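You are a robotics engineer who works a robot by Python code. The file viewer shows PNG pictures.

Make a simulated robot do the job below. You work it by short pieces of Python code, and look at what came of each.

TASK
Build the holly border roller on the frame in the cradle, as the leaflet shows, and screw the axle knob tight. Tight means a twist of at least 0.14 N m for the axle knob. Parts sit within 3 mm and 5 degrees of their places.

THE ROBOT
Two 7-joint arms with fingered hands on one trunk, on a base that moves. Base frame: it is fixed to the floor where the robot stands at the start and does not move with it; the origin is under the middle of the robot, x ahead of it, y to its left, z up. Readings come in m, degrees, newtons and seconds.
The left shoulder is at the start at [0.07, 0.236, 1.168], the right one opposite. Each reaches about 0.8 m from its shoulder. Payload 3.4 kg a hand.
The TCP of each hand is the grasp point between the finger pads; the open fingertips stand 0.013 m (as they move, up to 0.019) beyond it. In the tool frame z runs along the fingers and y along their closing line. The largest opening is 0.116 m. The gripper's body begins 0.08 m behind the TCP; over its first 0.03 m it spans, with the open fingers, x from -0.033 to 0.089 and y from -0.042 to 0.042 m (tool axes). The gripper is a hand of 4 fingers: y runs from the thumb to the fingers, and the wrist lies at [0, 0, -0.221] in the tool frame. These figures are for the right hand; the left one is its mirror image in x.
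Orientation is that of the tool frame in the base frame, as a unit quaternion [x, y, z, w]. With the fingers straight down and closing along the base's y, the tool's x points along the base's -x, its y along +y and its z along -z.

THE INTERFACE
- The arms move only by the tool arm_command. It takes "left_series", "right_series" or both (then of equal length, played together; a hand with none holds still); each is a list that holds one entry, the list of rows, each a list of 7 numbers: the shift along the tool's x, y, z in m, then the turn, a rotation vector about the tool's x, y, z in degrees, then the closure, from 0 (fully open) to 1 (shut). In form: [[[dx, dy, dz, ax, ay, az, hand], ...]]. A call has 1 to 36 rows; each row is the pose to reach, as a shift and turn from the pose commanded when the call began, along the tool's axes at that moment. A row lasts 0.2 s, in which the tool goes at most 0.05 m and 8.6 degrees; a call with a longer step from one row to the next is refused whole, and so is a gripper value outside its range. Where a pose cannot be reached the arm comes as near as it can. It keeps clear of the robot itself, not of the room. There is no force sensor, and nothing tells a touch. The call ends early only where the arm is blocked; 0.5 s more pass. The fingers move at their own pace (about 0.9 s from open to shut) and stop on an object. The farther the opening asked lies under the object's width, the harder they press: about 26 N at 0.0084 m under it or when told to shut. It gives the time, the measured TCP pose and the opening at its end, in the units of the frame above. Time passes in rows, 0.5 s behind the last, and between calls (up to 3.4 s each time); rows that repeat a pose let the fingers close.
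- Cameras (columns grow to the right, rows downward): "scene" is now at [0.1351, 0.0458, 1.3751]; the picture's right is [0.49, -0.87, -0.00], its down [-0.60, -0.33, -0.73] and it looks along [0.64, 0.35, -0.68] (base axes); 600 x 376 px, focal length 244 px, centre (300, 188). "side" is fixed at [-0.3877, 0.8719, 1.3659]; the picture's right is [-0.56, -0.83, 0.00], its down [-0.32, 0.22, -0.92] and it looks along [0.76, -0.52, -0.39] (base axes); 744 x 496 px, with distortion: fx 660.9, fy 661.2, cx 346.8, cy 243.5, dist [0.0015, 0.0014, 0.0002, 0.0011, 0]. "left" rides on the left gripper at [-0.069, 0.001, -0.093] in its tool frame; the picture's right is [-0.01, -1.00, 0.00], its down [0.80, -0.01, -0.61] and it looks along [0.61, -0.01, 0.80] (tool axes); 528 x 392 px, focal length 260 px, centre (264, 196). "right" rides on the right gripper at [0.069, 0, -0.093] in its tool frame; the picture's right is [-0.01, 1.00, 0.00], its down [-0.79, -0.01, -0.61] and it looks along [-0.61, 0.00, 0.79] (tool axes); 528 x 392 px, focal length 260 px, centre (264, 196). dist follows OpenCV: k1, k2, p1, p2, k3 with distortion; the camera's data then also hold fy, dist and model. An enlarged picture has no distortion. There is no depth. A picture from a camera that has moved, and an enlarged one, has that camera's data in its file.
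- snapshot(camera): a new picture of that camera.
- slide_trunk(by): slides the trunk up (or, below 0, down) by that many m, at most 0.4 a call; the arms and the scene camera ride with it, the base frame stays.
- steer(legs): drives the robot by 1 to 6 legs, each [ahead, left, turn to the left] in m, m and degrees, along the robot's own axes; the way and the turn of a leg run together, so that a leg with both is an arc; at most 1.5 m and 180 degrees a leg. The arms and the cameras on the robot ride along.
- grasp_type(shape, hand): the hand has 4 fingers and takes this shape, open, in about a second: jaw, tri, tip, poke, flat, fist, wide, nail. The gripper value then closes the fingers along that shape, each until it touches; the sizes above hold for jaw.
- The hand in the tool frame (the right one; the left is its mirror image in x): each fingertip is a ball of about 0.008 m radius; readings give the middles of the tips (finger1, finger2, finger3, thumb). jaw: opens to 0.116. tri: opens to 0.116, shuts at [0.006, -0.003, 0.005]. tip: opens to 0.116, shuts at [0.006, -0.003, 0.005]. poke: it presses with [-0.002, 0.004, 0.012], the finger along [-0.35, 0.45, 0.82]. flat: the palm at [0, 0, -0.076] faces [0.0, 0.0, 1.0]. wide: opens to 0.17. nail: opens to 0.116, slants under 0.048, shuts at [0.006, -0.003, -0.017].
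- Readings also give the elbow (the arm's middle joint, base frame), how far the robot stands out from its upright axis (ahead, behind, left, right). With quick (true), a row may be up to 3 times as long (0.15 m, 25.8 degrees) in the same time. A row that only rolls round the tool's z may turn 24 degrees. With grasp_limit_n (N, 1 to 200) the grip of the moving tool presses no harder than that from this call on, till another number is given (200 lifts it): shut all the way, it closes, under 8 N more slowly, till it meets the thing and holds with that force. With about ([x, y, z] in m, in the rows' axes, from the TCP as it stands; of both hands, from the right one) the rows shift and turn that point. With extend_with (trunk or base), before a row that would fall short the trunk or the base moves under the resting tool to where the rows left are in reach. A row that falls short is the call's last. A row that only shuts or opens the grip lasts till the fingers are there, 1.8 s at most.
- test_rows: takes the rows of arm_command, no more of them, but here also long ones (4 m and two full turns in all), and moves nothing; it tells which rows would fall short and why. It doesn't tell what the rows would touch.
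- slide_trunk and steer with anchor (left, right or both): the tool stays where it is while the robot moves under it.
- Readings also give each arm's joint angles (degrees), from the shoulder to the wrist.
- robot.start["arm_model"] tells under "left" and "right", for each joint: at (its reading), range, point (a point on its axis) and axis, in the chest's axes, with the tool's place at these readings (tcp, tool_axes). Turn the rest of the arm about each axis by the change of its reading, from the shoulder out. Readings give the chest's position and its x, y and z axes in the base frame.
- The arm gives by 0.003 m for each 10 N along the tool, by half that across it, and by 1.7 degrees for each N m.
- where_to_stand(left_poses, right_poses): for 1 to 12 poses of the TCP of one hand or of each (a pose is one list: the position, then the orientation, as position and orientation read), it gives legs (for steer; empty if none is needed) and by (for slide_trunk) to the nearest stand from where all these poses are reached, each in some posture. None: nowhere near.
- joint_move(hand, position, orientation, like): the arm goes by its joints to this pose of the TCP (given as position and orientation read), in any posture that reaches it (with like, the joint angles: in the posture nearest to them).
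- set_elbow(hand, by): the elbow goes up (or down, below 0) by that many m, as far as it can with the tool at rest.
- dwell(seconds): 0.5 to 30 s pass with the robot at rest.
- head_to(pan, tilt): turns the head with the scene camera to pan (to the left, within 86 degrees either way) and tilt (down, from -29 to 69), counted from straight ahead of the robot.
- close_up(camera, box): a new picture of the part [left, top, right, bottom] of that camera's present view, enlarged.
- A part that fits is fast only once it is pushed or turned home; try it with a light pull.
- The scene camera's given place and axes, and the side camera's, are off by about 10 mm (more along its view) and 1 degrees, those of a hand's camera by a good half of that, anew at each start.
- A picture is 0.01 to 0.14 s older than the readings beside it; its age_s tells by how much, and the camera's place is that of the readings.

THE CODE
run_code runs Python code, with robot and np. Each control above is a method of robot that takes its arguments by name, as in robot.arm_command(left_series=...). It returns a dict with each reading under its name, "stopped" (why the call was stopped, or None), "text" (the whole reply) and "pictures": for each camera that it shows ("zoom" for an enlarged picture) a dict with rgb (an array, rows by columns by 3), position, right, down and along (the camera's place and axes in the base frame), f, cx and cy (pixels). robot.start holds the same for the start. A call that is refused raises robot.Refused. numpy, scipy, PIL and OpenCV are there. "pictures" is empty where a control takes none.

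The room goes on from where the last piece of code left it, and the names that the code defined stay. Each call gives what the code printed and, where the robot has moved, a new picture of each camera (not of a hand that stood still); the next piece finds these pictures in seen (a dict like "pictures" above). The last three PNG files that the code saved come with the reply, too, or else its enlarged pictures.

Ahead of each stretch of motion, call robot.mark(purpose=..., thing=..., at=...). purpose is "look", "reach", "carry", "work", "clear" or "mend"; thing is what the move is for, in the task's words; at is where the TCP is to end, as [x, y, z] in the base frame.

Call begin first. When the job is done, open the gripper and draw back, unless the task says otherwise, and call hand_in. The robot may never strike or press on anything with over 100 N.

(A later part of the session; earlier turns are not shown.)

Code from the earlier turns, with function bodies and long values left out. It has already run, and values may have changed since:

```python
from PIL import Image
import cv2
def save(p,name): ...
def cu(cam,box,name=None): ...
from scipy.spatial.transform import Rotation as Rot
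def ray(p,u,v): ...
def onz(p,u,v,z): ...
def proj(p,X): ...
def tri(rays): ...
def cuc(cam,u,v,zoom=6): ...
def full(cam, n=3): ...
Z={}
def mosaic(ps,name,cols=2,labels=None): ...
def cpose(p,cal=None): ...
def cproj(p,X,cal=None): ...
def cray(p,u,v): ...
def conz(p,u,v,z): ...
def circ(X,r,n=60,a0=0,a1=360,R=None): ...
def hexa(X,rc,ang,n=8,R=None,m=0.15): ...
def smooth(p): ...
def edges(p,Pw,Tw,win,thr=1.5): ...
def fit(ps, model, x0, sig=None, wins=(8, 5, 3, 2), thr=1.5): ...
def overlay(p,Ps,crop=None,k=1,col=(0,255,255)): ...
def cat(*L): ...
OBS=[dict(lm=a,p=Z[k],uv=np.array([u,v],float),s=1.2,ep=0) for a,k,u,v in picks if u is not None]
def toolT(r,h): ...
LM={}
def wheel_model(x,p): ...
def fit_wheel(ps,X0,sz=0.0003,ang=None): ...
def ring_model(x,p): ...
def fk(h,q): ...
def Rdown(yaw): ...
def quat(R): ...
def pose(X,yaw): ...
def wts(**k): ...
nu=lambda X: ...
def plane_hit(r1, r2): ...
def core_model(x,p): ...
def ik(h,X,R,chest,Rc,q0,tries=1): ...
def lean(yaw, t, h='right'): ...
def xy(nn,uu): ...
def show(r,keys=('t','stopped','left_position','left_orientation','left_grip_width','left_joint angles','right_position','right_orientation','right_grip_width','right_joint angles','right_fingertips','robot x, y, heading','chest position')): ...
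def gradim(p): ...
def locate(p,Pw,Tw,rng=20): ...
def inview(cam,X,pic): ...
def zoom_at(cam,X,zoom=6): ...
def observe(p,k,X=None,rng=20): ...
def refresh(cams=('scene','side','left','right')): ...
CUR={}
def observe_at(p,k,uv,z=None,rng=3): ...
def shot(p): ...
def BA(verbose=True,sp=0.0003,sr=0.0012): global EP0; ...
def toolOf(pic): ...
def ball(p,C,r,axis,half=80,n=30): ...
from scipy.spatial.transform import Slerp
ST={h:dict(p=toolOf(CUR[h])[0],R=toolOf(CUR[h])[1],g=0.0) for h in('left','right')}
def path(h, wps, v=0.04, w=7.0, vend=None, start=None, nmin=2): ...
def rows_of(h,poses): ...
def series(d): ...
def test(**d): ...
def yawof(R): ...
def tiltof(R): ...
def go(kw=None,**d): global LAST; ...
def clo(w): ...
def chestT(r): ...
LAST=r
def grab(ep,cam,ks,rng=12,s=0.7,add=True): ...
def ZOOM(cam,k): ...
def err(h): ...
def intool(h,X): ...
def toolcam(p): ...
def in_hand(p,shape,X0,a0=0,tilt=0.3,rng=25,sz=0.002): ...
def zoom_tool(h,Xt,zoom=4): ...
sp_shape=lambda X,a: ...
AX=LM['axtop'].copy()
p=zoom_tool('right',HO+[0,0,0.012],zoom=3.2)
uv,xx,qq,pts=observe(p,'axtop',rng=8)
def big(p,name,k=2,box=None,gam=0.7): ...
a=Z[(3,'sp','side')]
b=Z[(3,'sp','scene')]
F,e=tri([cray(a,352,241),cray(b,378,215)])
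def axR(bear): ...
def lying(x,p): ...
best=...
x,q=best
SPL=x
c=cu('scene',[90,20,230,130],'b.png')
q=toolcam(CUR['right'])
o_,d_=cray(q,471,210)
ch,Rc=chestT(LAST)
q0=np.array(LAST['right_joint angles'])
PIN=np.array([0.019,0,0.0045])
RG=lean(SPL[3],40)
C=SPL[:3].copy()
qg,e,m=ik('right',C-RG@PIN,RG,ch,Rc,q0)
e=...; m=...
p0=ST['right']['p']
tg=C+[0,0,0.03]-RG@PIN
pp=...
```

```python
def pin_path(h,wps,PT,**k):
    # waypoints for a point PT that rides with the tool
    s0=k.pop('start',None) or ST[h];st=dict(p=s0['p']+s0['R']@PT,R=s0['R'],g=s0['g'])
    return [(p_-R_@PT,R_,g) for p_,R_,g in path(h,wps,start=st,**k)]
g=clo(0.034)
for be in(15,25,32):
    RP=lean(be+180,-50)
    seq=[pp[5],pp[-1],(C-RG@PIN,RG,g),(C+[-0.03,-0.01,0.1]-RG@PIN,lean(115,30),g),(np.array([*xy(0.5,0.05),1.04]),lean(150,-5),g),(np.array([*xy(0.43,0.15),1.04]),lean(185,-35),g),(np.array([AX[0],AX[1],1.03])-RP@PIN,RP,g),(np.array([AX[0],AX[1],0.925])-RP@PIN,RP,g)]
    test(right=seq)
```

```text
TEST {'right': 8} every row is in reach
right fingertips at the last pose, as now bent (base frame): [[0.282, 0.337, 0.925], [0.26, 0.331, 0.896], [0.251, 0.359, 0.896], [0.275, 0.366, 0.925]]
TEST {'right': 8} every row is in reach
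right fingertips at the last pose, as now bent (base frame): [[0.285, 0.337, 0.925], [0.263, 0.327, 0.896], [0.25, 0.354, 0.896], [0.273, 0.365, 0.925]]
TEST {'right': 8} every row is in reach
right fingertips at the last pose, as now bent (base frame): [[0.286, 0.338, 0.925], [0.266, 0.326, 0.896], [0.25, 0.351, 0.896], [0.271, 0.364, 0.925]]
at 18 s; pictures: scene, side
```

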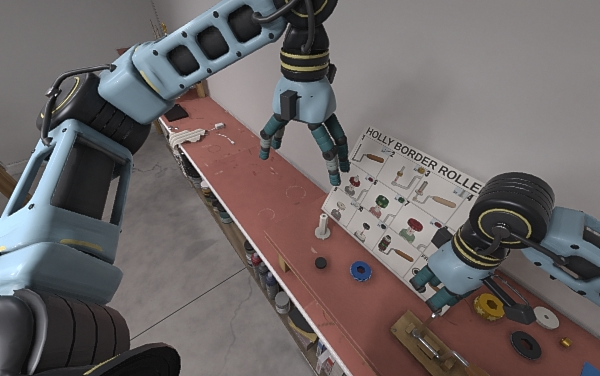

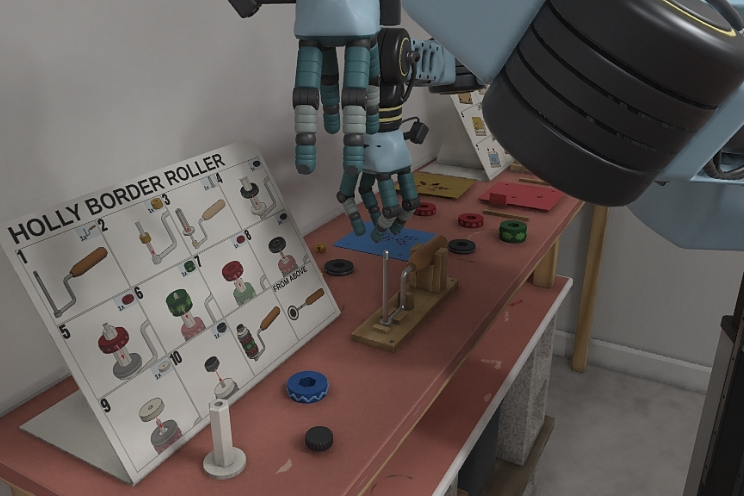

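```python
# use the sight of the axle from here for the calibration
OBS.append(dict(lm='axtop',p=p,uv=uv,s=0.7,ep=3))
robot.mark(purpose='mend',thing='brass spacer',at=(C-RG@PIN).tolist())
r=go(right=pp)
pr=zoom_at('right',SPL[:3],zoom=5);Z[(4,'sp','right')]=pr
def lying2(x,p):
    R,d=axR(x[3]);C_=x[:3];o,_=cpose(p);v=o-C_
    if v@d<0: d=-d
    a0=np.degrees(np.arctan2(v@R[:,1],v@R[:,0]))
    return cat(circ(C_+d*0.005,0.01,44,-150,150,R=R),circ(C_+d*0.005,0.0044,24,R=R),circ(C_-d*0.005,0.01,24,a0-75,a0+75,R=R))
sh=locate(pr,*lying2(SPL,pr),rng=25);X1=conz(pr,*(cproj(pr,SPL[:3])+sh),SPL[2])
x,q=fit([pr],lying2,[*X1,SPL[3]],[.002,.002,.001,3],wins=(6,4,3,2));print(x,q,SPL);SP2=x
mosaic([overlay(pr,lying2(x,pr)[0],k=2)],'a.png',1)
```

```text
t 21.4 stopped None chest [-0.053, 0.1078, 1.2588]
right aim [0.5843 0.279  0.9159] read-aim [1.4 0.6 0.8] cam-aim [ 1.5  0.5 -1.1] rot [-0.16  0.11  0.17] w 0.0334 q [51.5, 61.7, -64.6, 66.4, -62.2, 58.4, 14.5]
  tips [[0.0189, 0.026, 0.006], [-0.0194, 0.0246, 0.005], [-0.019, -0.0243, 0.0049], [0.0195, -0.0247, 0.0048]]
[  0.588    0.2691   0.8677 108.4563] (0.28, 87, 92) [  0.5881   0.2679   0.8685 108.5256   0.0099]
at 21 s; pictures: scene, right, side, a.png
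```

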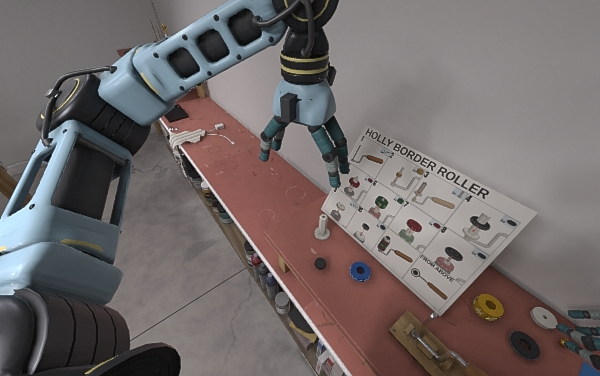

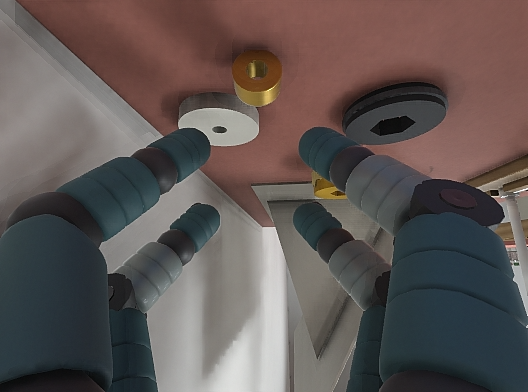

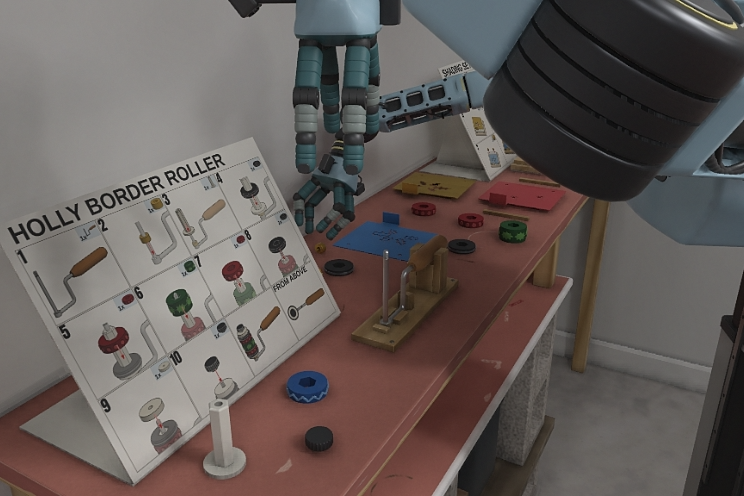

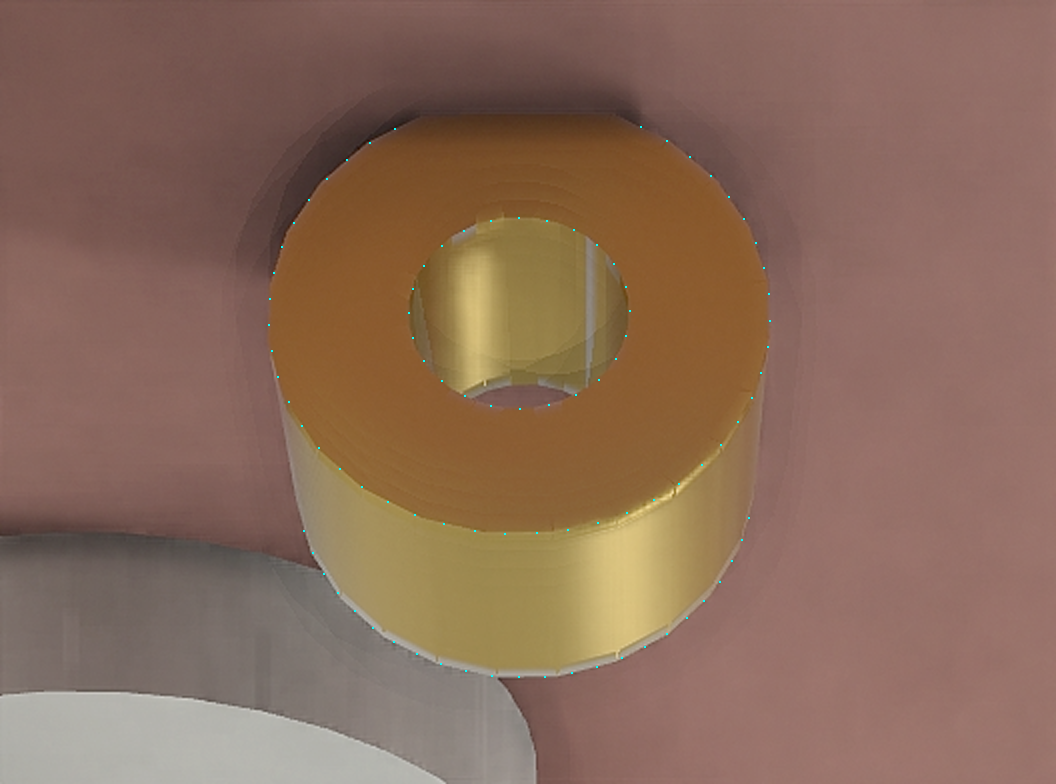

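```python
pt,Rt=toolOf(CUR['right'])
PIN=np.array([0.019,0,0.005])
dmove=(SP2[:3]+[0,0,0.0011])-(pt+Rt@PIN);print(dmove)
tg=ST['right']['p']+dmove
r=go(right=path('right',[(tg+[0,0,0.010],None,None,0.012),(tg,None,None,0.006)]))
def spacer_lying_in_hand(C0=None):
    # spacer whose axis lies in the tool's x-z plane
    pr=zoom_tool('right',PIN,zoom=3.6);q=toolcam(pr)
    def m(x,p=None):
        th=np.radians(x[3]);d=np.array([np.cos(th),0,-np.sin(th)]);d=Rot.from_rotvec(np.radians(x[4])*np.array([np.sin(th),0,np.cos(th)])).as_matrix()@d
        e1=np.cross(d,[0,1,0]);e1/=np.linalg.norm(e1);e1=-e1 if e1[2]>0 else e1
        R=np.stack([e1,np.cross(d,e1),d],1);C_=x[:3];m.d=d
        return cat(circ(C_+d*0.005,0.01,44,-155,155,R=R),circ(C_+d*0.005,0.0044,24,R=R),circ(C_-d*0.005,0.01,16,-50,50,R=R))
    x0=np.array([*PIN,40,0]) if C0 is None else np.array(C0)
    sh=locate(q,*m(x0),rng=25);o_,d_=cray(q,*(cproj(q,x0[:3])+sh));x0[:3]=o_+d_*np.linalg.norm(x0[:3]-o_)
    x,qq=fit([q],m,x0,[.002,.002,.002,6,6],wins=(10,6,4,2));pts=m(x)[0]
    return x,qq,overlay(q,pts,k=2),m.d
x,q,ov,_=spacer_lying_in_hand();print(x,q,'spacer less pinch, base axes',RG@(x[:3]-PIN)*1000)
mosaic([ov],'a.png',1)
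a=zoom_at('side',SPL[:3]);big(a,'b.png',k=4,box=(240,130,500,330))
```

```text
[-0.0014  0.0004 -0.0299]
t 22.7 stopped None chest [-0.0531, 0.1077, 1.2588]
right aim [0.583  0.2794 0.886 ] read-aim [ 0.8 -0.4  0.4] cam-aim [-0.5 -0.2 -1.4] rot [-0.16  0.06  0.2 ] w 0.0334 q [49.1, 58.7, -64.6, 62.3, -61.5, 56.6, 10.9]
  tips [[0.0189, 0.026, 0.006], [-0.0194, 0.0246, 0.005], [-0.019, -0.0243, 0.0049], [0.0195, -0.0247, 0.0048]]
[ 0.0193 -0.0006  0.0056 40.3186  0.5184] (0.27, 78, 84) spacer less pinch, base axes [ 0.5528  0.2969 -0.659 ]
at 23 s; pictures: scene, right, side, a.png, b.png
```

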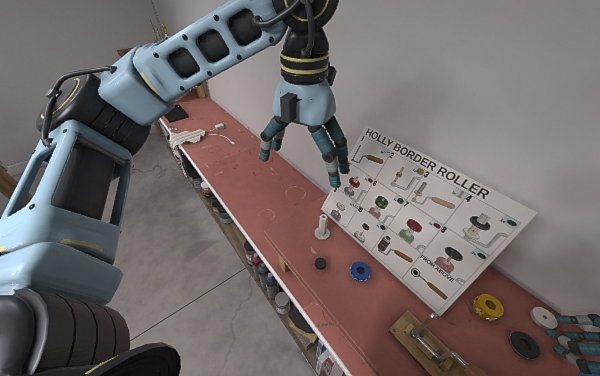

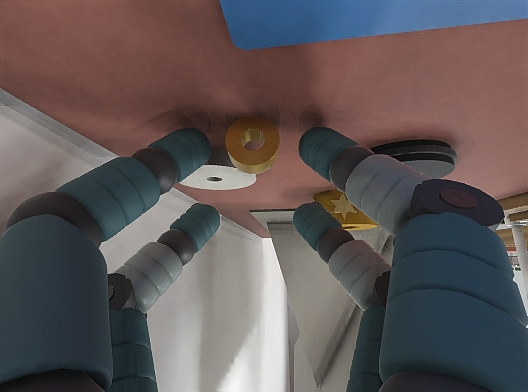

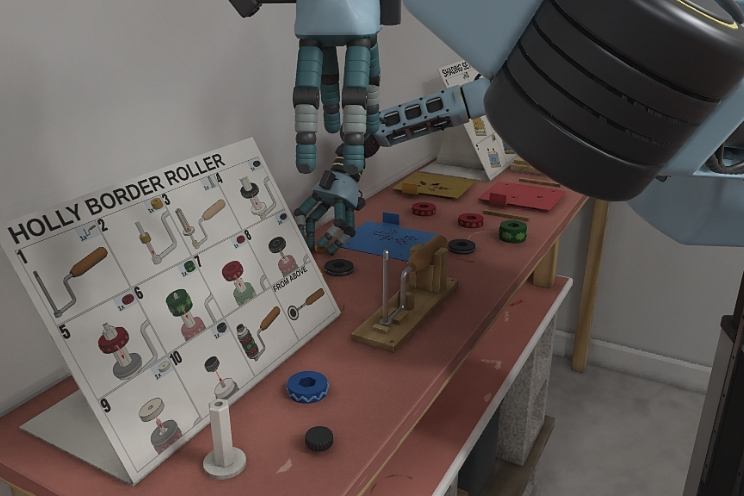

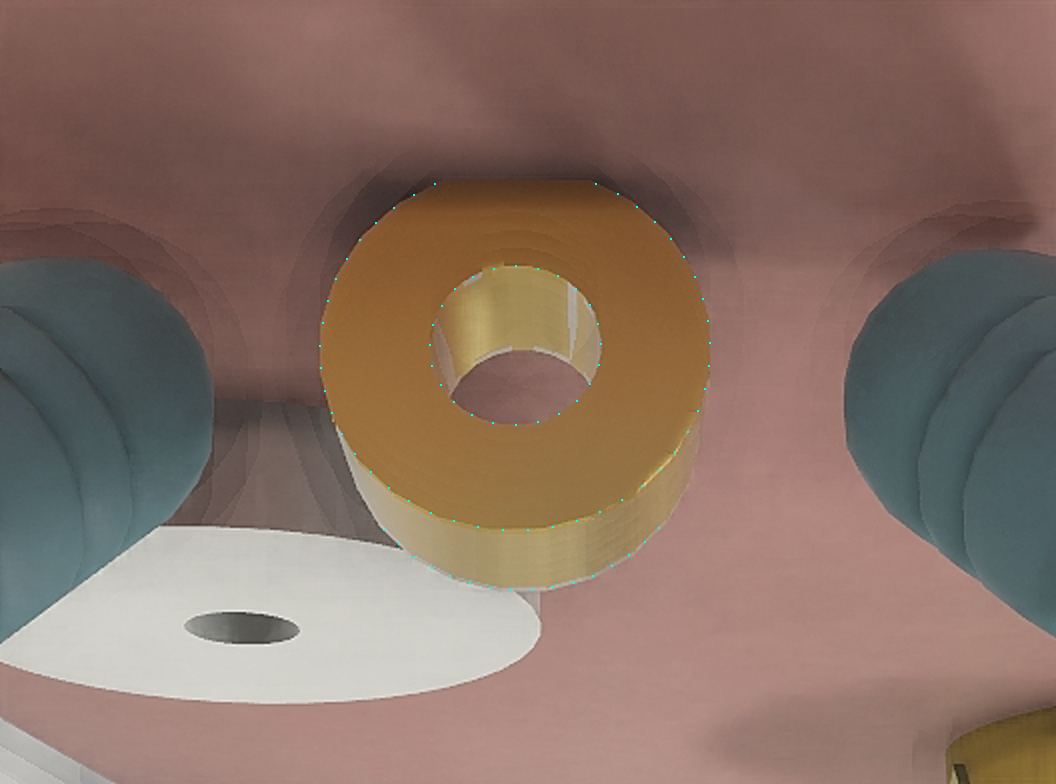

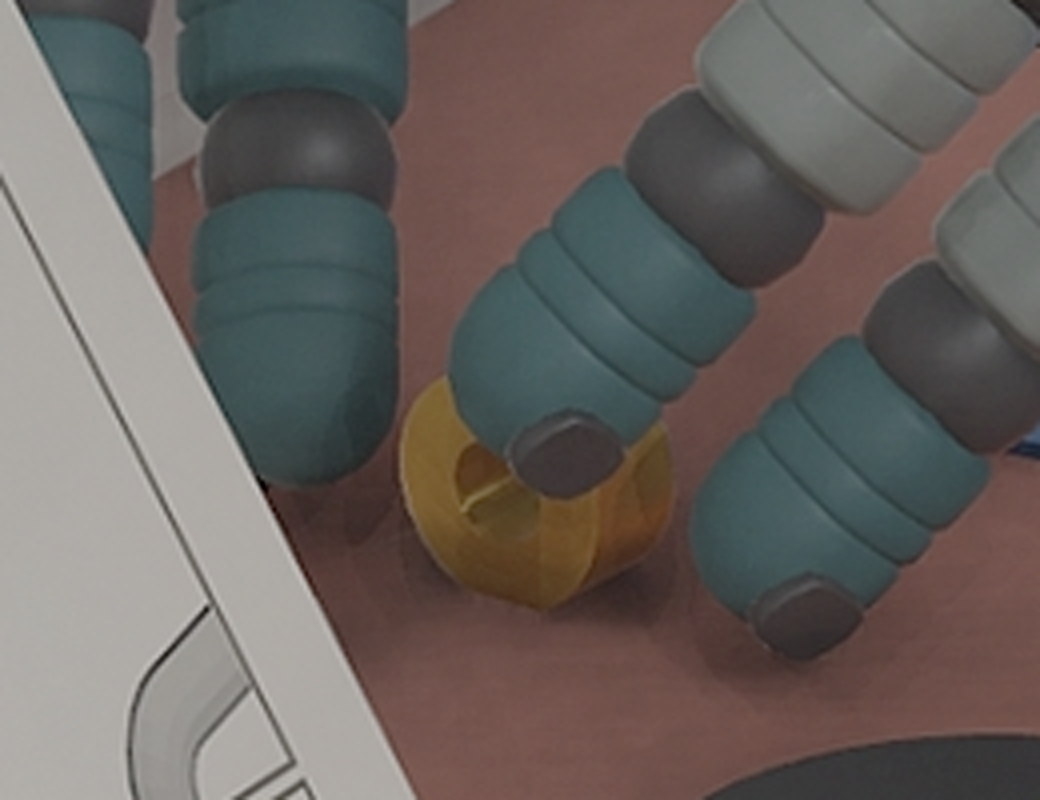

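```python
p0=ST['right']['p']+RG@np.array([0,-0.0005,0])
r=go(kw=dict(grasp_limit_n=6),right=[(p0,RG,clo(0.026)),(p0,RG,clo(0.019)),(p0,RG,clo(0.012))])
x,q,ov,_=spacer_lying_in_hand();print(x,q)
if q[1]>35 and abs(x[0]-0.019)<0.003:
    r=go(right=[(p0+[0,0,dz],RG,clo(0.012)) for dz in(0.004,0.012,0.020)])
    x2,q,ov2,_=spacer_lying_in_hand(x);print(x2,q)
    mosaic([ov,ov2],'a.png',2)
else: mosaic([ov],'a.png',1)
```

```text
t 24.7 stopped None chest [-0.053, 0.1077, 1.2588]
right aim [0.5834 0.2796 0.886 ] read-aim [ 0.7 -0.7  0.3] cam-aim [-0.6 -0.5 -1.4] rot [-0.18  0.04  0.18] w 0.0159 q [49.1, 58.7, -64.6, 62.2, -61.6, 56.6, 10.9]
  tips [[0.0187, 0.0149, 0.0038], [-0.0184, 0.0072, 0.0014], [-0.0194, -0.0078, 0.002], [0.0189, -0.0159, 0.0041]]
[ 0.0194 -0.0007  0.0052 39.9178  0.1252] (0.21, 74, 84)
t 25.8 stopped None chest [-0.0531, 0.1077, 1.2588]
right aim [0.5834 0.2796 0.906 ] read-aim [ 1.1  0.5 -0.5] cam-aim [ 1.2  0.8 -1.3] rot [-0.23 -0.02  0.09] w 0.0154 q [50.5, 60.8, -64.5, 65.5, -62.3, 57.5, 13.7]
  tips [[0.0187, 0.0149, 0.0038], [-0.0186, 0.0074, 0.0022], [-0.0194, -0.0078, 0.002], [0.0189, -0.0159, 0.0041]]
[ 0.0192 -0.0007  0.0057 40.8314 -0.405 ] (0.31, 66, 84)
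at 26 s; pictures: scene, right, side
```

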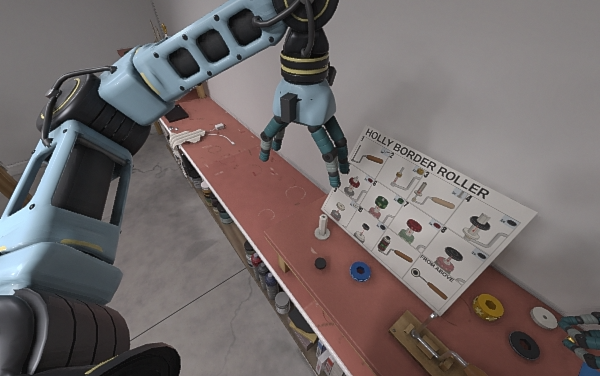

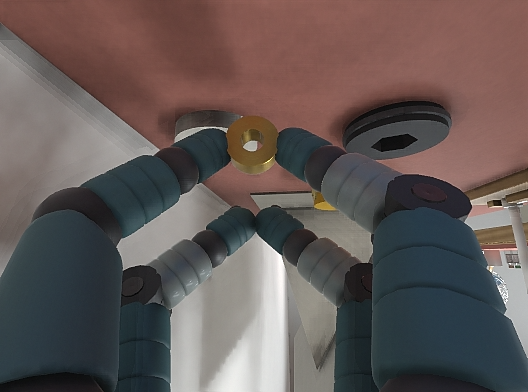

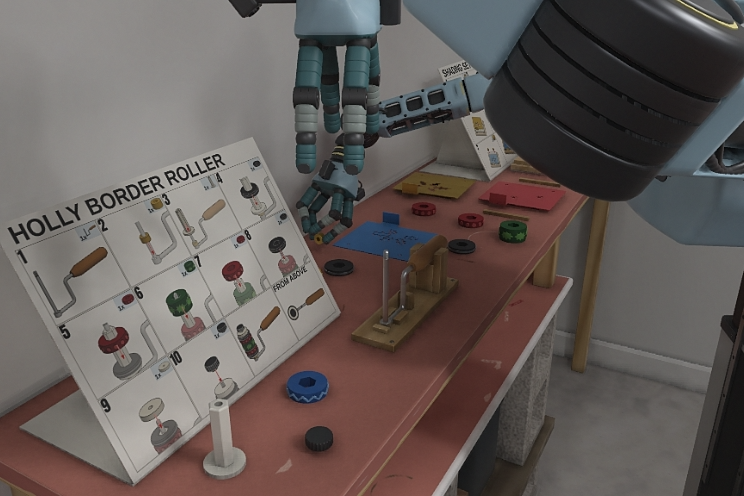

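```python
mosaic([{'rgb':ov['rgb'][100:700,180:880]},{'rgb':ov2['rgb'][100:700,180:880]}],'b.png',2)
for i in range(3):
    x3,q,ov3,_=spacer_lying_in_hand(x2);print(x3*[1000,1000,1000,1,1],q)
```

```text
[19.2525 -0.7345  5.7099 40.8444 -0.3993] (0.34, 65, 84)
[19.2494 -0.7172  5.712  40.8438 -0.5231] (0.33, 66, 84)
[19.2345 -0.7288  5.7573 40.9123 -0.4833] (0.37, 62, 84)
at 26 s; pictures: b.png
```

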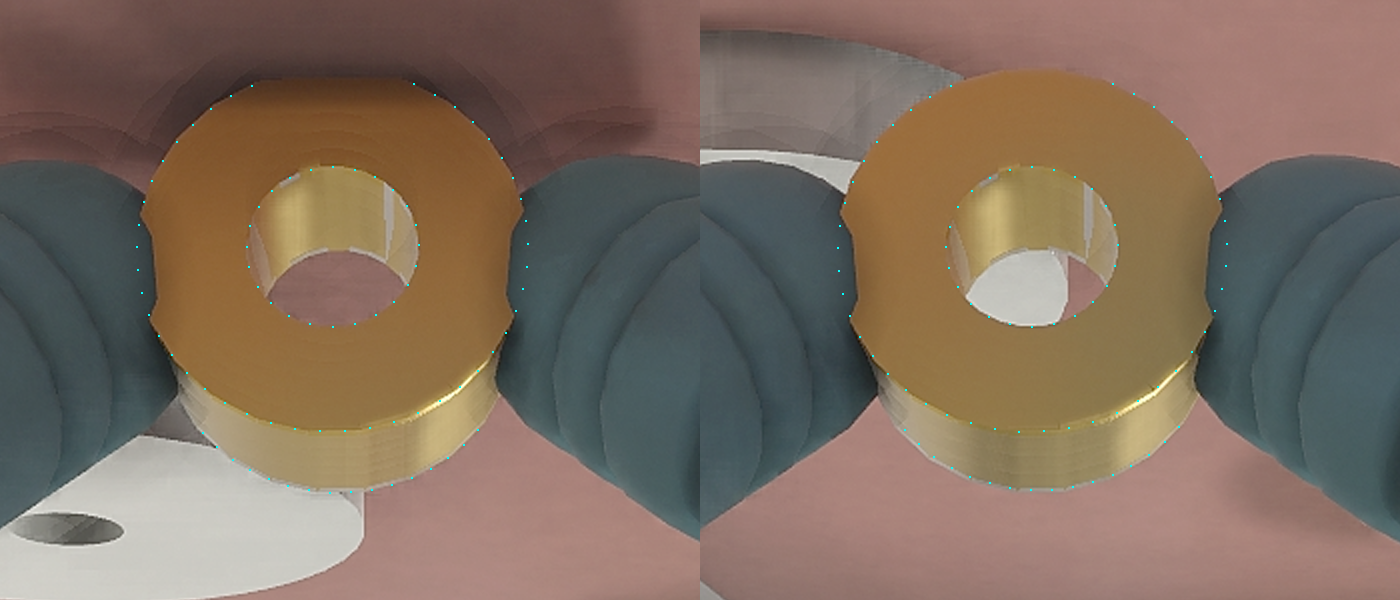

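```python
HO=x3[:3].copy();AX=LM['axtop'].copy()
RP=lean(205,-(90-40.5))
R0_=ST['right']['R'];sl=Slerp([0,1],Rot.from_matrix([R0_,RP]));Rs=lambda s:sl(s).as_matrix()
c0=ST['right']['p']+R0_@HO
pp=pin_path('right',[(c0+[*xy(-0.03,0),0.06],Rs(0.12),None),([*xy(0.51,0.05),1.03],Rs(0.55),None),(AX+[*xy(0.004,-0.02),0.056],Rs(0.97),None),(AX+[0,0,0.036],RP,None,0.012)],HO,v=0.03,w=6.5)
test(right=pp)
robot.mark(purpose='carry',thing='brass spacer',at=(np.array([AX[0],AX[1],0.922])-RP@HO).tolist())
k=len(pp)//2-2
r=go(right=pp)
x4,q,ov,dd=spacer_lying_in_hand(x3);print(x4*[1000,1000,1000,1,1],q)
pa=zoom_at('right',AX,zoom=5);uv,xx,qq,pts=observe(pa,'axtop',rng=10);print(uv-cproj(pa,AX),xx,qq)
mosaic([{'rgb':cv2.resize(ov['rgb'],(528,392))},overlay(pa,pts)],'a.png',2)
```

```text
TEST {'right': 23} every row is in reach
right fingertips at the last pose, as now bent (base frame): [[0.284, 0.336, 1.03], [0.257, 0.333, 1.003], [0.251, 0.346, 1.003], [0.271, 0.365, 1.03]]
t 31.5 stopped None chest [-0.0555, 0.1089, 1.2548]
right aim [0.2638 0.3435 1.0184] read-aim [-0.1  1.  -0.3] cam-aim [ 0.4  1.1 -1.3] rot [0.04 0.16 0.18] w 0.015 q [92.0, 15.2, -110.9, 131.1, -134.3, 111.8, 48.2]
  tips [[0.0193, 0.0141, 0.0044], [-0.0186, 0.0074, 0.0022], [-0.0194, -0.0078, 0.002], [0.0189, -0.0159, 0.0041]]
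[18.961  -0.791   5.8475 40.0028  0.4175] (0.2, 66, 84)
[-8.9534 11.5302] [0.2773 0.3516 0.9618 0.    ] (0.39, 11, 24)
at 32 s; pictures: scene, right, side, a.png
```

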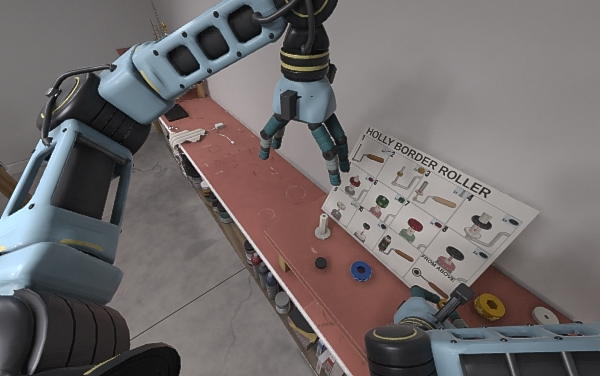

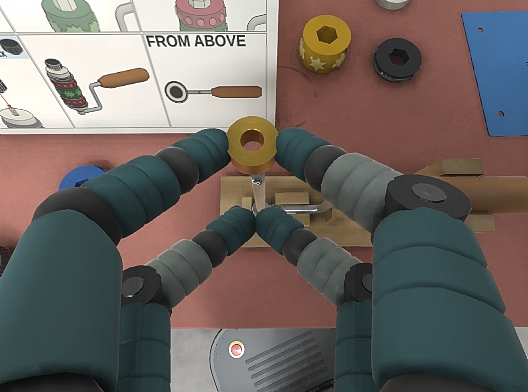

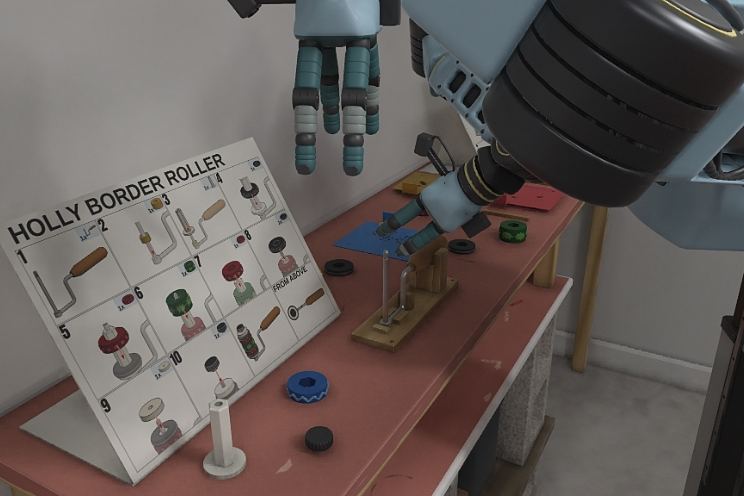

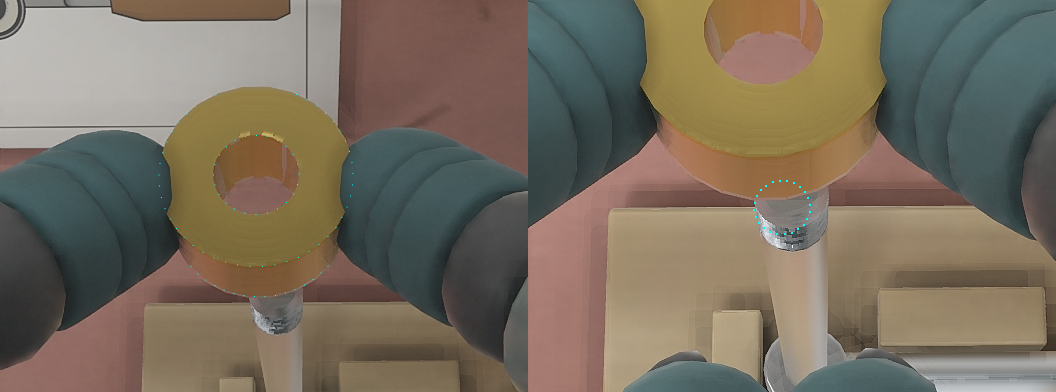

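```python
def sil(p,A,B,r,n=12):
    o,_=cpose(p);A=np.asarray(A,float);B=np.asarray(B,float);t=(B-A)/np.linalg.norm(B-A)
    v=o-A;v=v-t*(v@t);L=np.linalg.norm(v);v/=L;w=np.cross(t,v);c=r/L;s=np.sqrt(1-c*c)
    line=A+(B-A)*np.linspace(0,1,n)[:,None]
    return np.vstack([line+r*(c*v+s*w),line+r*(c*v-s*w)]),np.tile(t,(2*n,1))
def facing(p,X):
    o,_=cpose(p);return np.degrees(np.arctan2(o[1]-X[1],o[0]-X[0]))
ps_=zoom_at('side',AX-[0,0,0.05],zoom=4.5);pr_=zoom_at('right',AX-[0,0,0.01],zoom=6)
def axle_model(x,p):
    T=np.array([x[0],x[1],AX[2]]);B=np.array([x[2],x[3],x[4]]);a0=facing(p,T);at=lambda z:T+(B-T)*(T[2]-z)/(T[2]-B[2])
    return cat(sil(p,at(0.979),at(0.90),0.004,20),circ(B,x[5],24,a0-130,a0+130),circ(T,0.003,16),circ(at(AX[2]-x[6]),0.004,10,a0-70,a0+70))
pl_=Z[(0,'axbot','left')];X0=conz(pl_,279,198,0.885);print(X0)
x,q=fit([ps_,pl_,Z[(1,'axtop','right')],Z[(1,'axtop','left')],Z[(0,'axtop','scene')]],axle_model,[AX[0],AX[1],X0[0],X0[1],0.885,0.0075,0.012],[.0005,.0005,.001,.001,.002,.001,.001],wins=(6,4,3,2));print(x,q);AXM=x
mosaic([overlay(p,axle_model(x,p)[0]) for p in(ps_,pl_,pr_,Z[(1,'axtop','right')])],'a.png',2)
```

```text
[0.2824 0.3498 0.885 ]
[0.2788 0.3511 0.2817 0.3498 0.8851 0.0077 0.0111] (0.86, 172, 450)
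at 32 s; pictures: a.png
```

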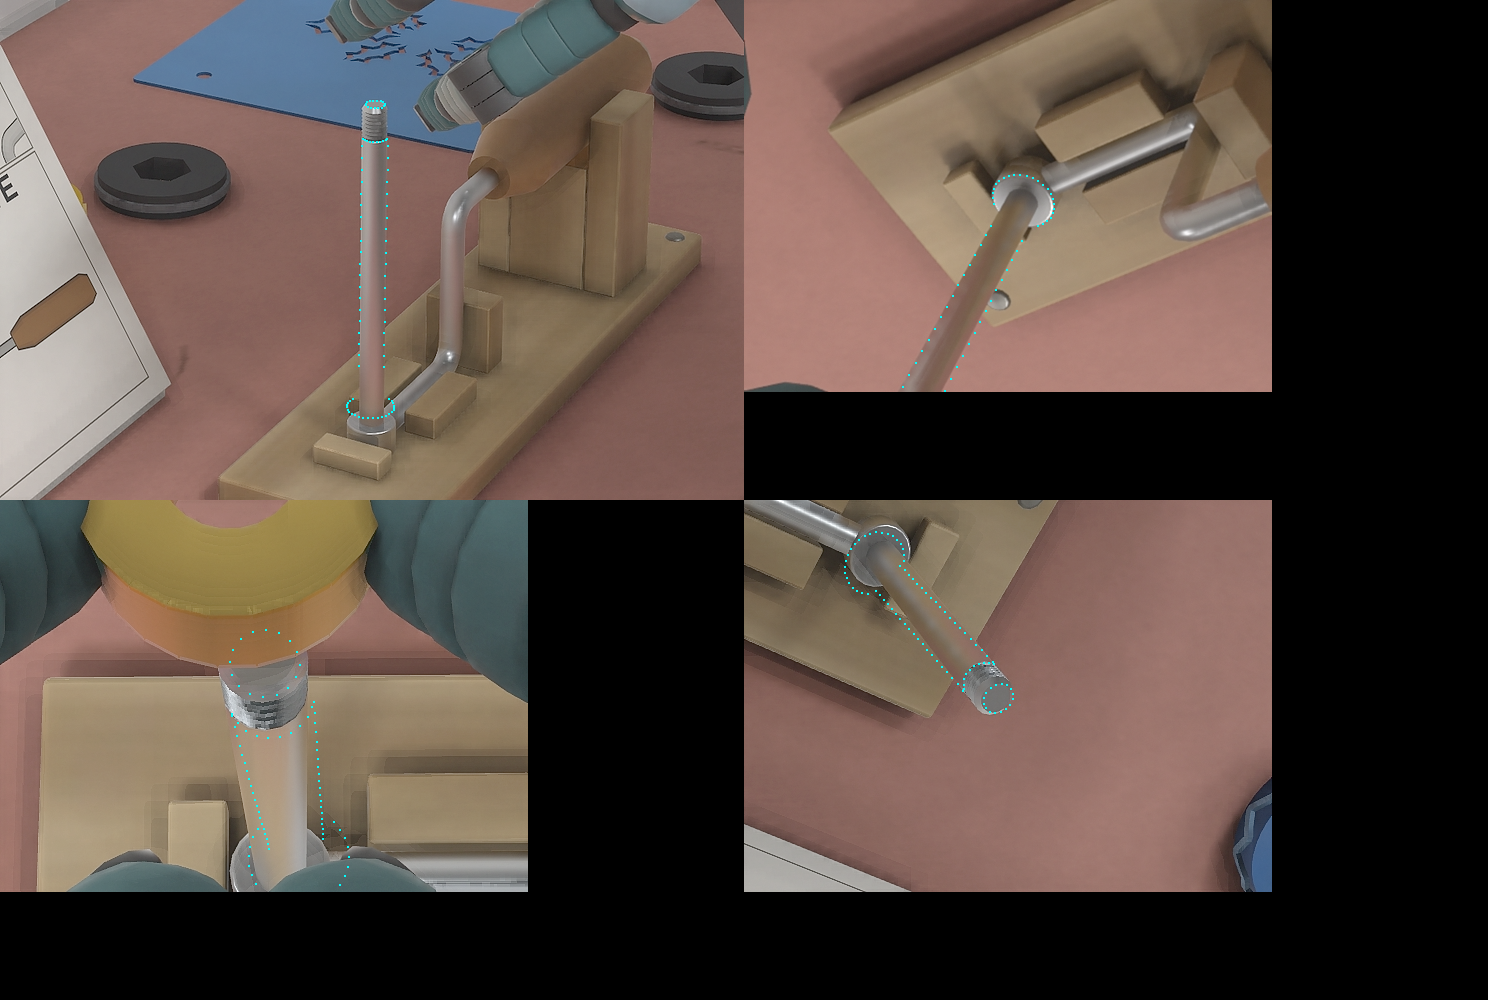

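```python
X0,e=tri([cray(pl_,279,198),cray(ps_,371.5,424),cray(Z[(1,'axtop','right')],136,55)]);print(X0,e)
pics=[ps_,pl_,Z[(1,'axtop','right')],Z[(1,'axtop','left')],Z[(0,'axtop','scene')]]
x,q=fit(pics,axle_model,[AX[0],AX[1],X0[0],X0[1],X0[2],0.0077,0.0115],[.0005,.0005,.001,.001,.001,.001,.001],wins=(4,3,2));print(x,q);AXM=x
def axle_seen(p,parts=('sil','top','end'),zlo=0.93,rng=14):
    def m(x,p=p):
        T=np.array([x[0],x[1],AX[2]]);dv=np.array([AXM[2]-AXM[0],AXM[3]-AXM[1],AXM[4]-AX[2]]);dv/=-dv[2];a0=facing(p,T);L=[]
        if 'sil' in parts:L.append(sil(p,T+dv*0.014,T+dv*(AX[2]-zlo),0.004,12))
        if 'top' in parts:L.append(circ(T,0.003,24))
        if 'half' in parts:L.append(circ(T,0.003,12,a0-70,a0+70))
        if 'end' in parts:L.append(circ(T+dv*AXM[6],0.004,16,a0-70,a0+70))
        return cat(*L)
    sh=locate(p,*m(AX),rng=rng);X1=conz(p,*(cproj(p,AX)+sh),AX[2])
    x,q=fit([p],m,X1[:2],[.002,.002],wins=(4,3,2));return np.array([*x,AX[2]]),q,m(x)[0]
A1,q,pts=axle_seen(pr_,('sil','half','end'),zlo=0.94);print('axle by hand cam',A1,q)
pt,Rt=toolOf(CUR['right']);Cw=pt+Rt@x4[:3];dw=Rt@dd;print('spacer',Cw,dw,'offset',(A1-Cw)*1000)
mosaic([overlay(ps_,np.vstack([axle_model(AXM,ps_)[0]])),overlay(pr_,pts)],'a.png',2)
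```

```text
[0.2794 0.3513 0.8801] [0.0005, 0.0002, 0.0003]
[0.279  0.3511 0.2792 0.3514 0.8809 0.0078 0.011 ] (0.5, 305, 450)
axle by hand cam [0.2796 0.3516 0.9933] (0.3, 47, 52)
spacer [0.279  0.3525 1.0277] [ 0.0137 -0.0036  0.9999] offset [  0.5515  -0.8229 -34.3813]
at 32 s; pictures: a.png
```

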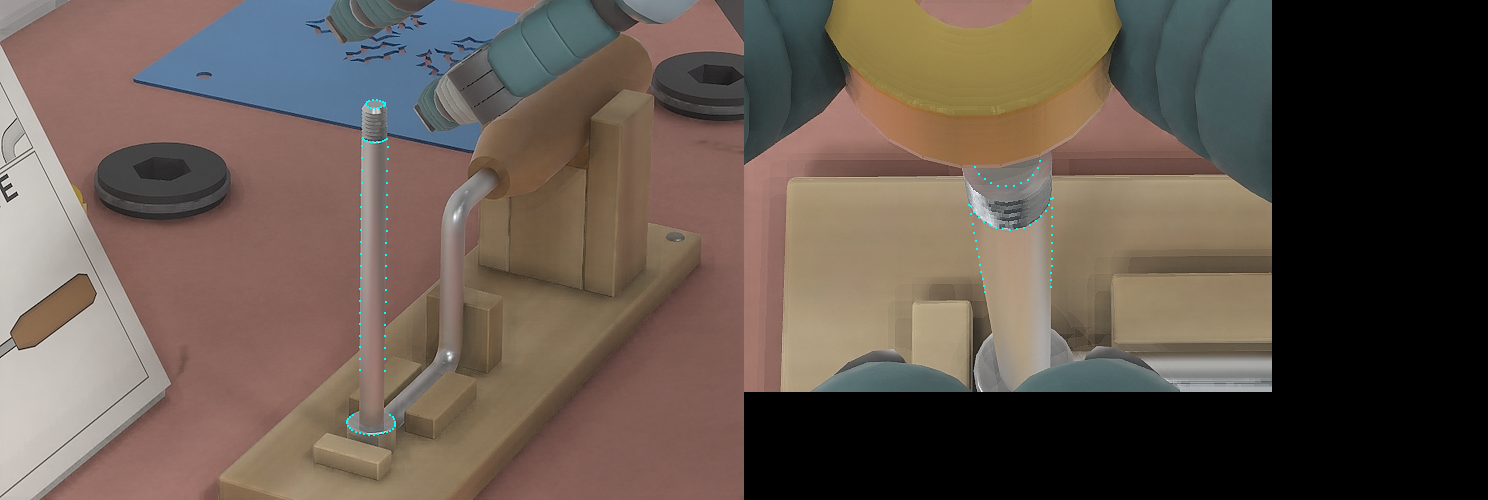

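```python
tg=ST['right']['p']+(A1-Cw)+[0,0,0.0070]
r=go(right=path('right',[(tg,None,None,0.01)]))
x5,q,ov,dd=spacer_lying_in_hand(x4);print(x5*[1000,1000,1000,1,1],q)
pr_=zoom_at('right',AX-[0,0,0.01],zoom=4)
A1,q,pts=axle_seen(pr_,('sil',),zlo=0.93,rng=6)
pt,Rt=toolOf(CUR['right']);Cw=pt+Rt@x5[:3];print('spacer',Cw,Rt@dd,'offset by shaft',(A1-Cw)*1000,'in n,u',nu(A1-Cw)*1000,q)
ps_=zoom_at('side',AX)
mosaic([overlay(pr_,np.vstack([pts,circ([Cw[0],Cw[1],AX[2]],0.003,24)[0]]),k=2)],'a.png',1)
big(ps_,'b.png',k=4,box=(250,130,500,330))
```

```text
t 33.0 stopped None chest [-0.0549, 0.1089, 1.2576]
right aim [0.2643 0.3427 0.991 ] read-aim [-0.4 -0.2 -0. ] cam-aim [0.3 1.8 0.5] rot [ 0.16 -0.06  0.24] w 0.0151 q [97.7, 9.8, -120.3, 129.0, -131.5, 104.0, 56.3]
  tips [[0.0193, 0.0141, 0.0044], [-0.0186, 0.0074, 0.0022], [-0.0194, -0.0078, 0.002], [0.0189, -0.0159, 0.0041]]
[19.0322 -0.9236  5.4925 39.5317  0.082 ] (0.25, 71, 84)
spacer [0.2792 0.3523 1.0024] [0.0148 0.0032 0.9999] offset by shaft [-0.1593  0.4217 -9.1533] in n,u [ 0.0296  0.4498 -9.1533] (0.15, 17, 24)
at 33 s; pictures: scene, right, side, a.png, b.png
```

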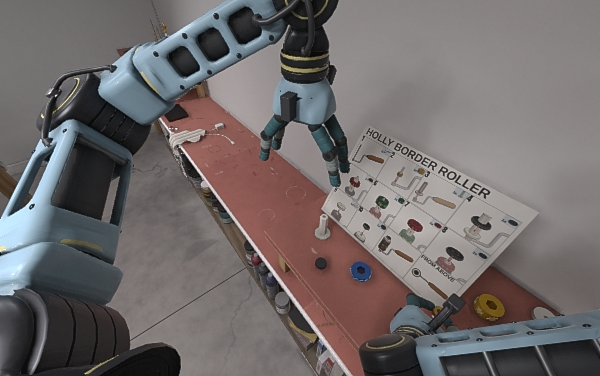

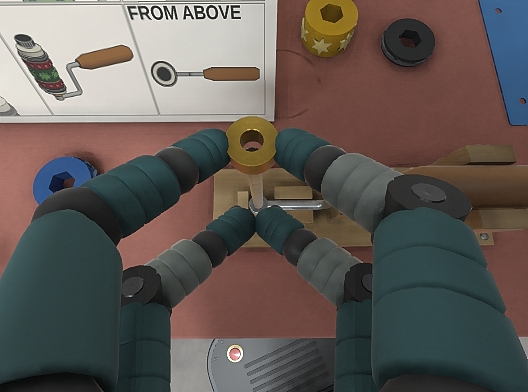

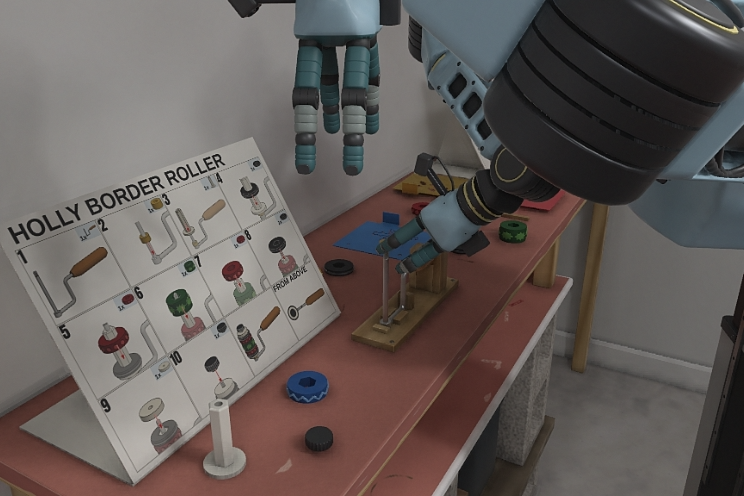

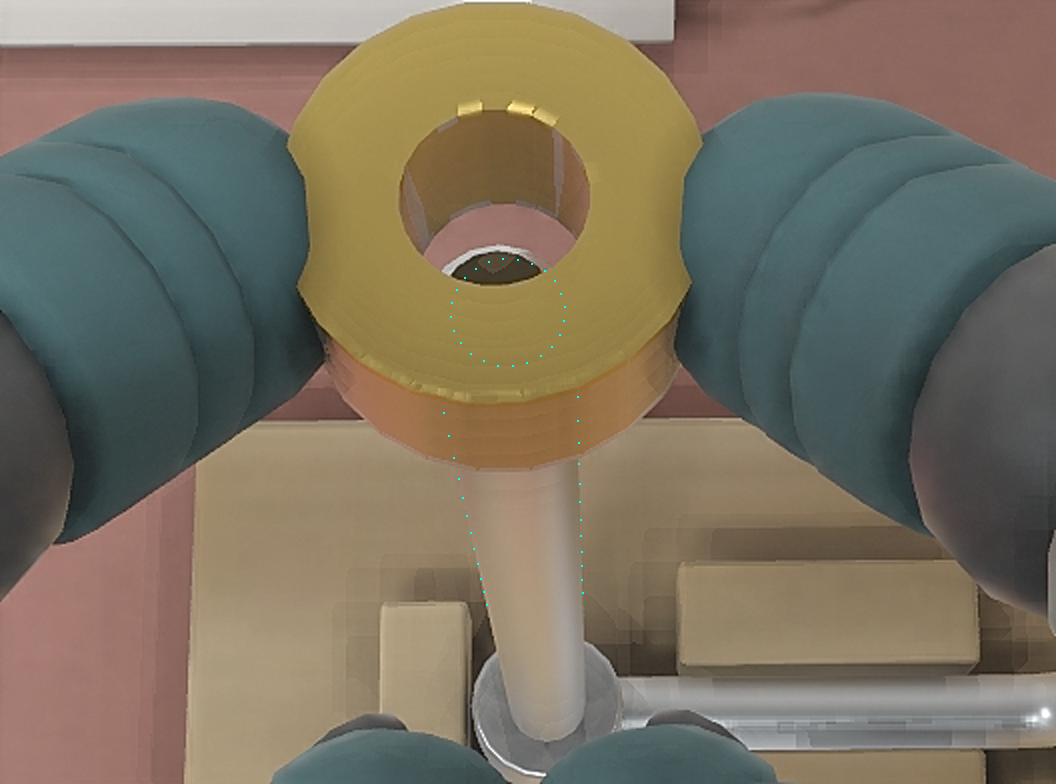

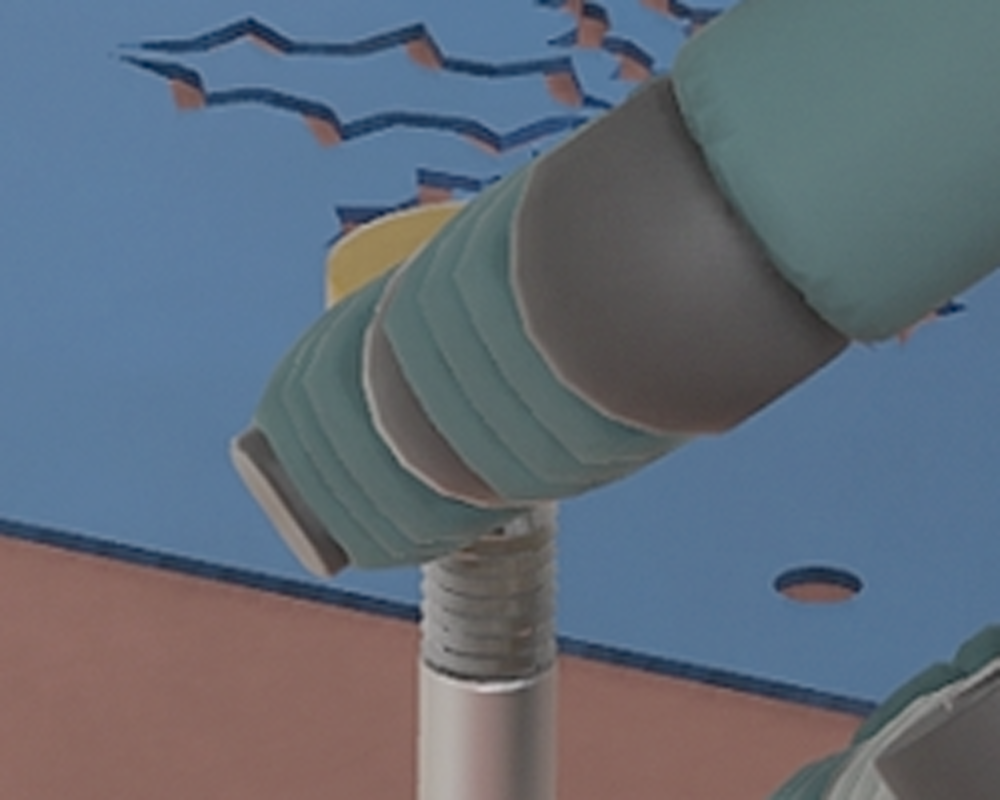

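```python
p0=ST['right']['p']+[*xy(0.0003,0.00055),0]
r=go(right=[(p0+[0,0,-dz],RP,ST['right']['g']) for dz in(0.001,0.003,0.0055,0.008)])
x6,q,ov,dd=spacer_lying_in_hand(x5);print(x6*[1000,1000,1000,1,1],q)
Image.fromarray(ov['rgb']).save('a.png')
if np.linalg.norm(x6[:3]-x5[:3])<0.0012 and abs(x6[3]-x5[3])<3:
    p1=ST['right']['p'];r=go(right=path('right',[(p1+[0,0,-0.008],None,None,0.006),(p1+[0,0,-0.071],None,None,0.016)]))
    x7,q,ov,dd=spacer_lying_in_hand(x6);print(x7*[1000,1000,1000,1,1],q)
    ps_=zoom_at('side',AX-[0,0,0.06],zoom=4);big(ps_,'b.png',k=1)
```

```text
t 34.3 stopped None chest [-0.0548, 0.109, 1.2575]
right aim [0.2644 0.3433 0.983 ] read-aim [-0.3 -1.9  0.9] cam-aim [0.4 0.2 0.4] rot [0.03 0.08 0.11] w 0.0151 q [97.0, 9.5, -121.3, 128.2, -132.4, 103.5, 56.7]
  tips [[0.0193, 0.0141, 0.0044], [-0.0186, 0.0074, 0.0022], [-0.0194, -0.0078, 0.002], [0.0189, -0.0159, 0.0041]]
[18.9944 -0.9723  5.7226 40.2723  0.2706] (0.24, 74, 84)
t 36.1 stopped None chest [-0.0548, 0.1091, 1.2575]
right aim [0.2644 0.3433 0.912 ] read-aim [-2.1  0.7  0.9] cam-aim [0.3 0.1 0. ] rot [0.11 0.07 0.17] w 0.0151 q [88.4, 4.7, -129.6, 119.3, -140.3, 99.7, 60.7]
  tips [[0.0193, 0.0141, 0.0044], [-0.0186, 0.0074, 0.0022], [-0.0194, -0.0078, 0.002], [0.0189, -0.0159, 0.0041]]
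[19.1433 -0.9303  5.3246 39.8348 -0.1707] (0.43, 57, 84)
at 36 s; pictures: scene, right, side, a.png, b.png
```

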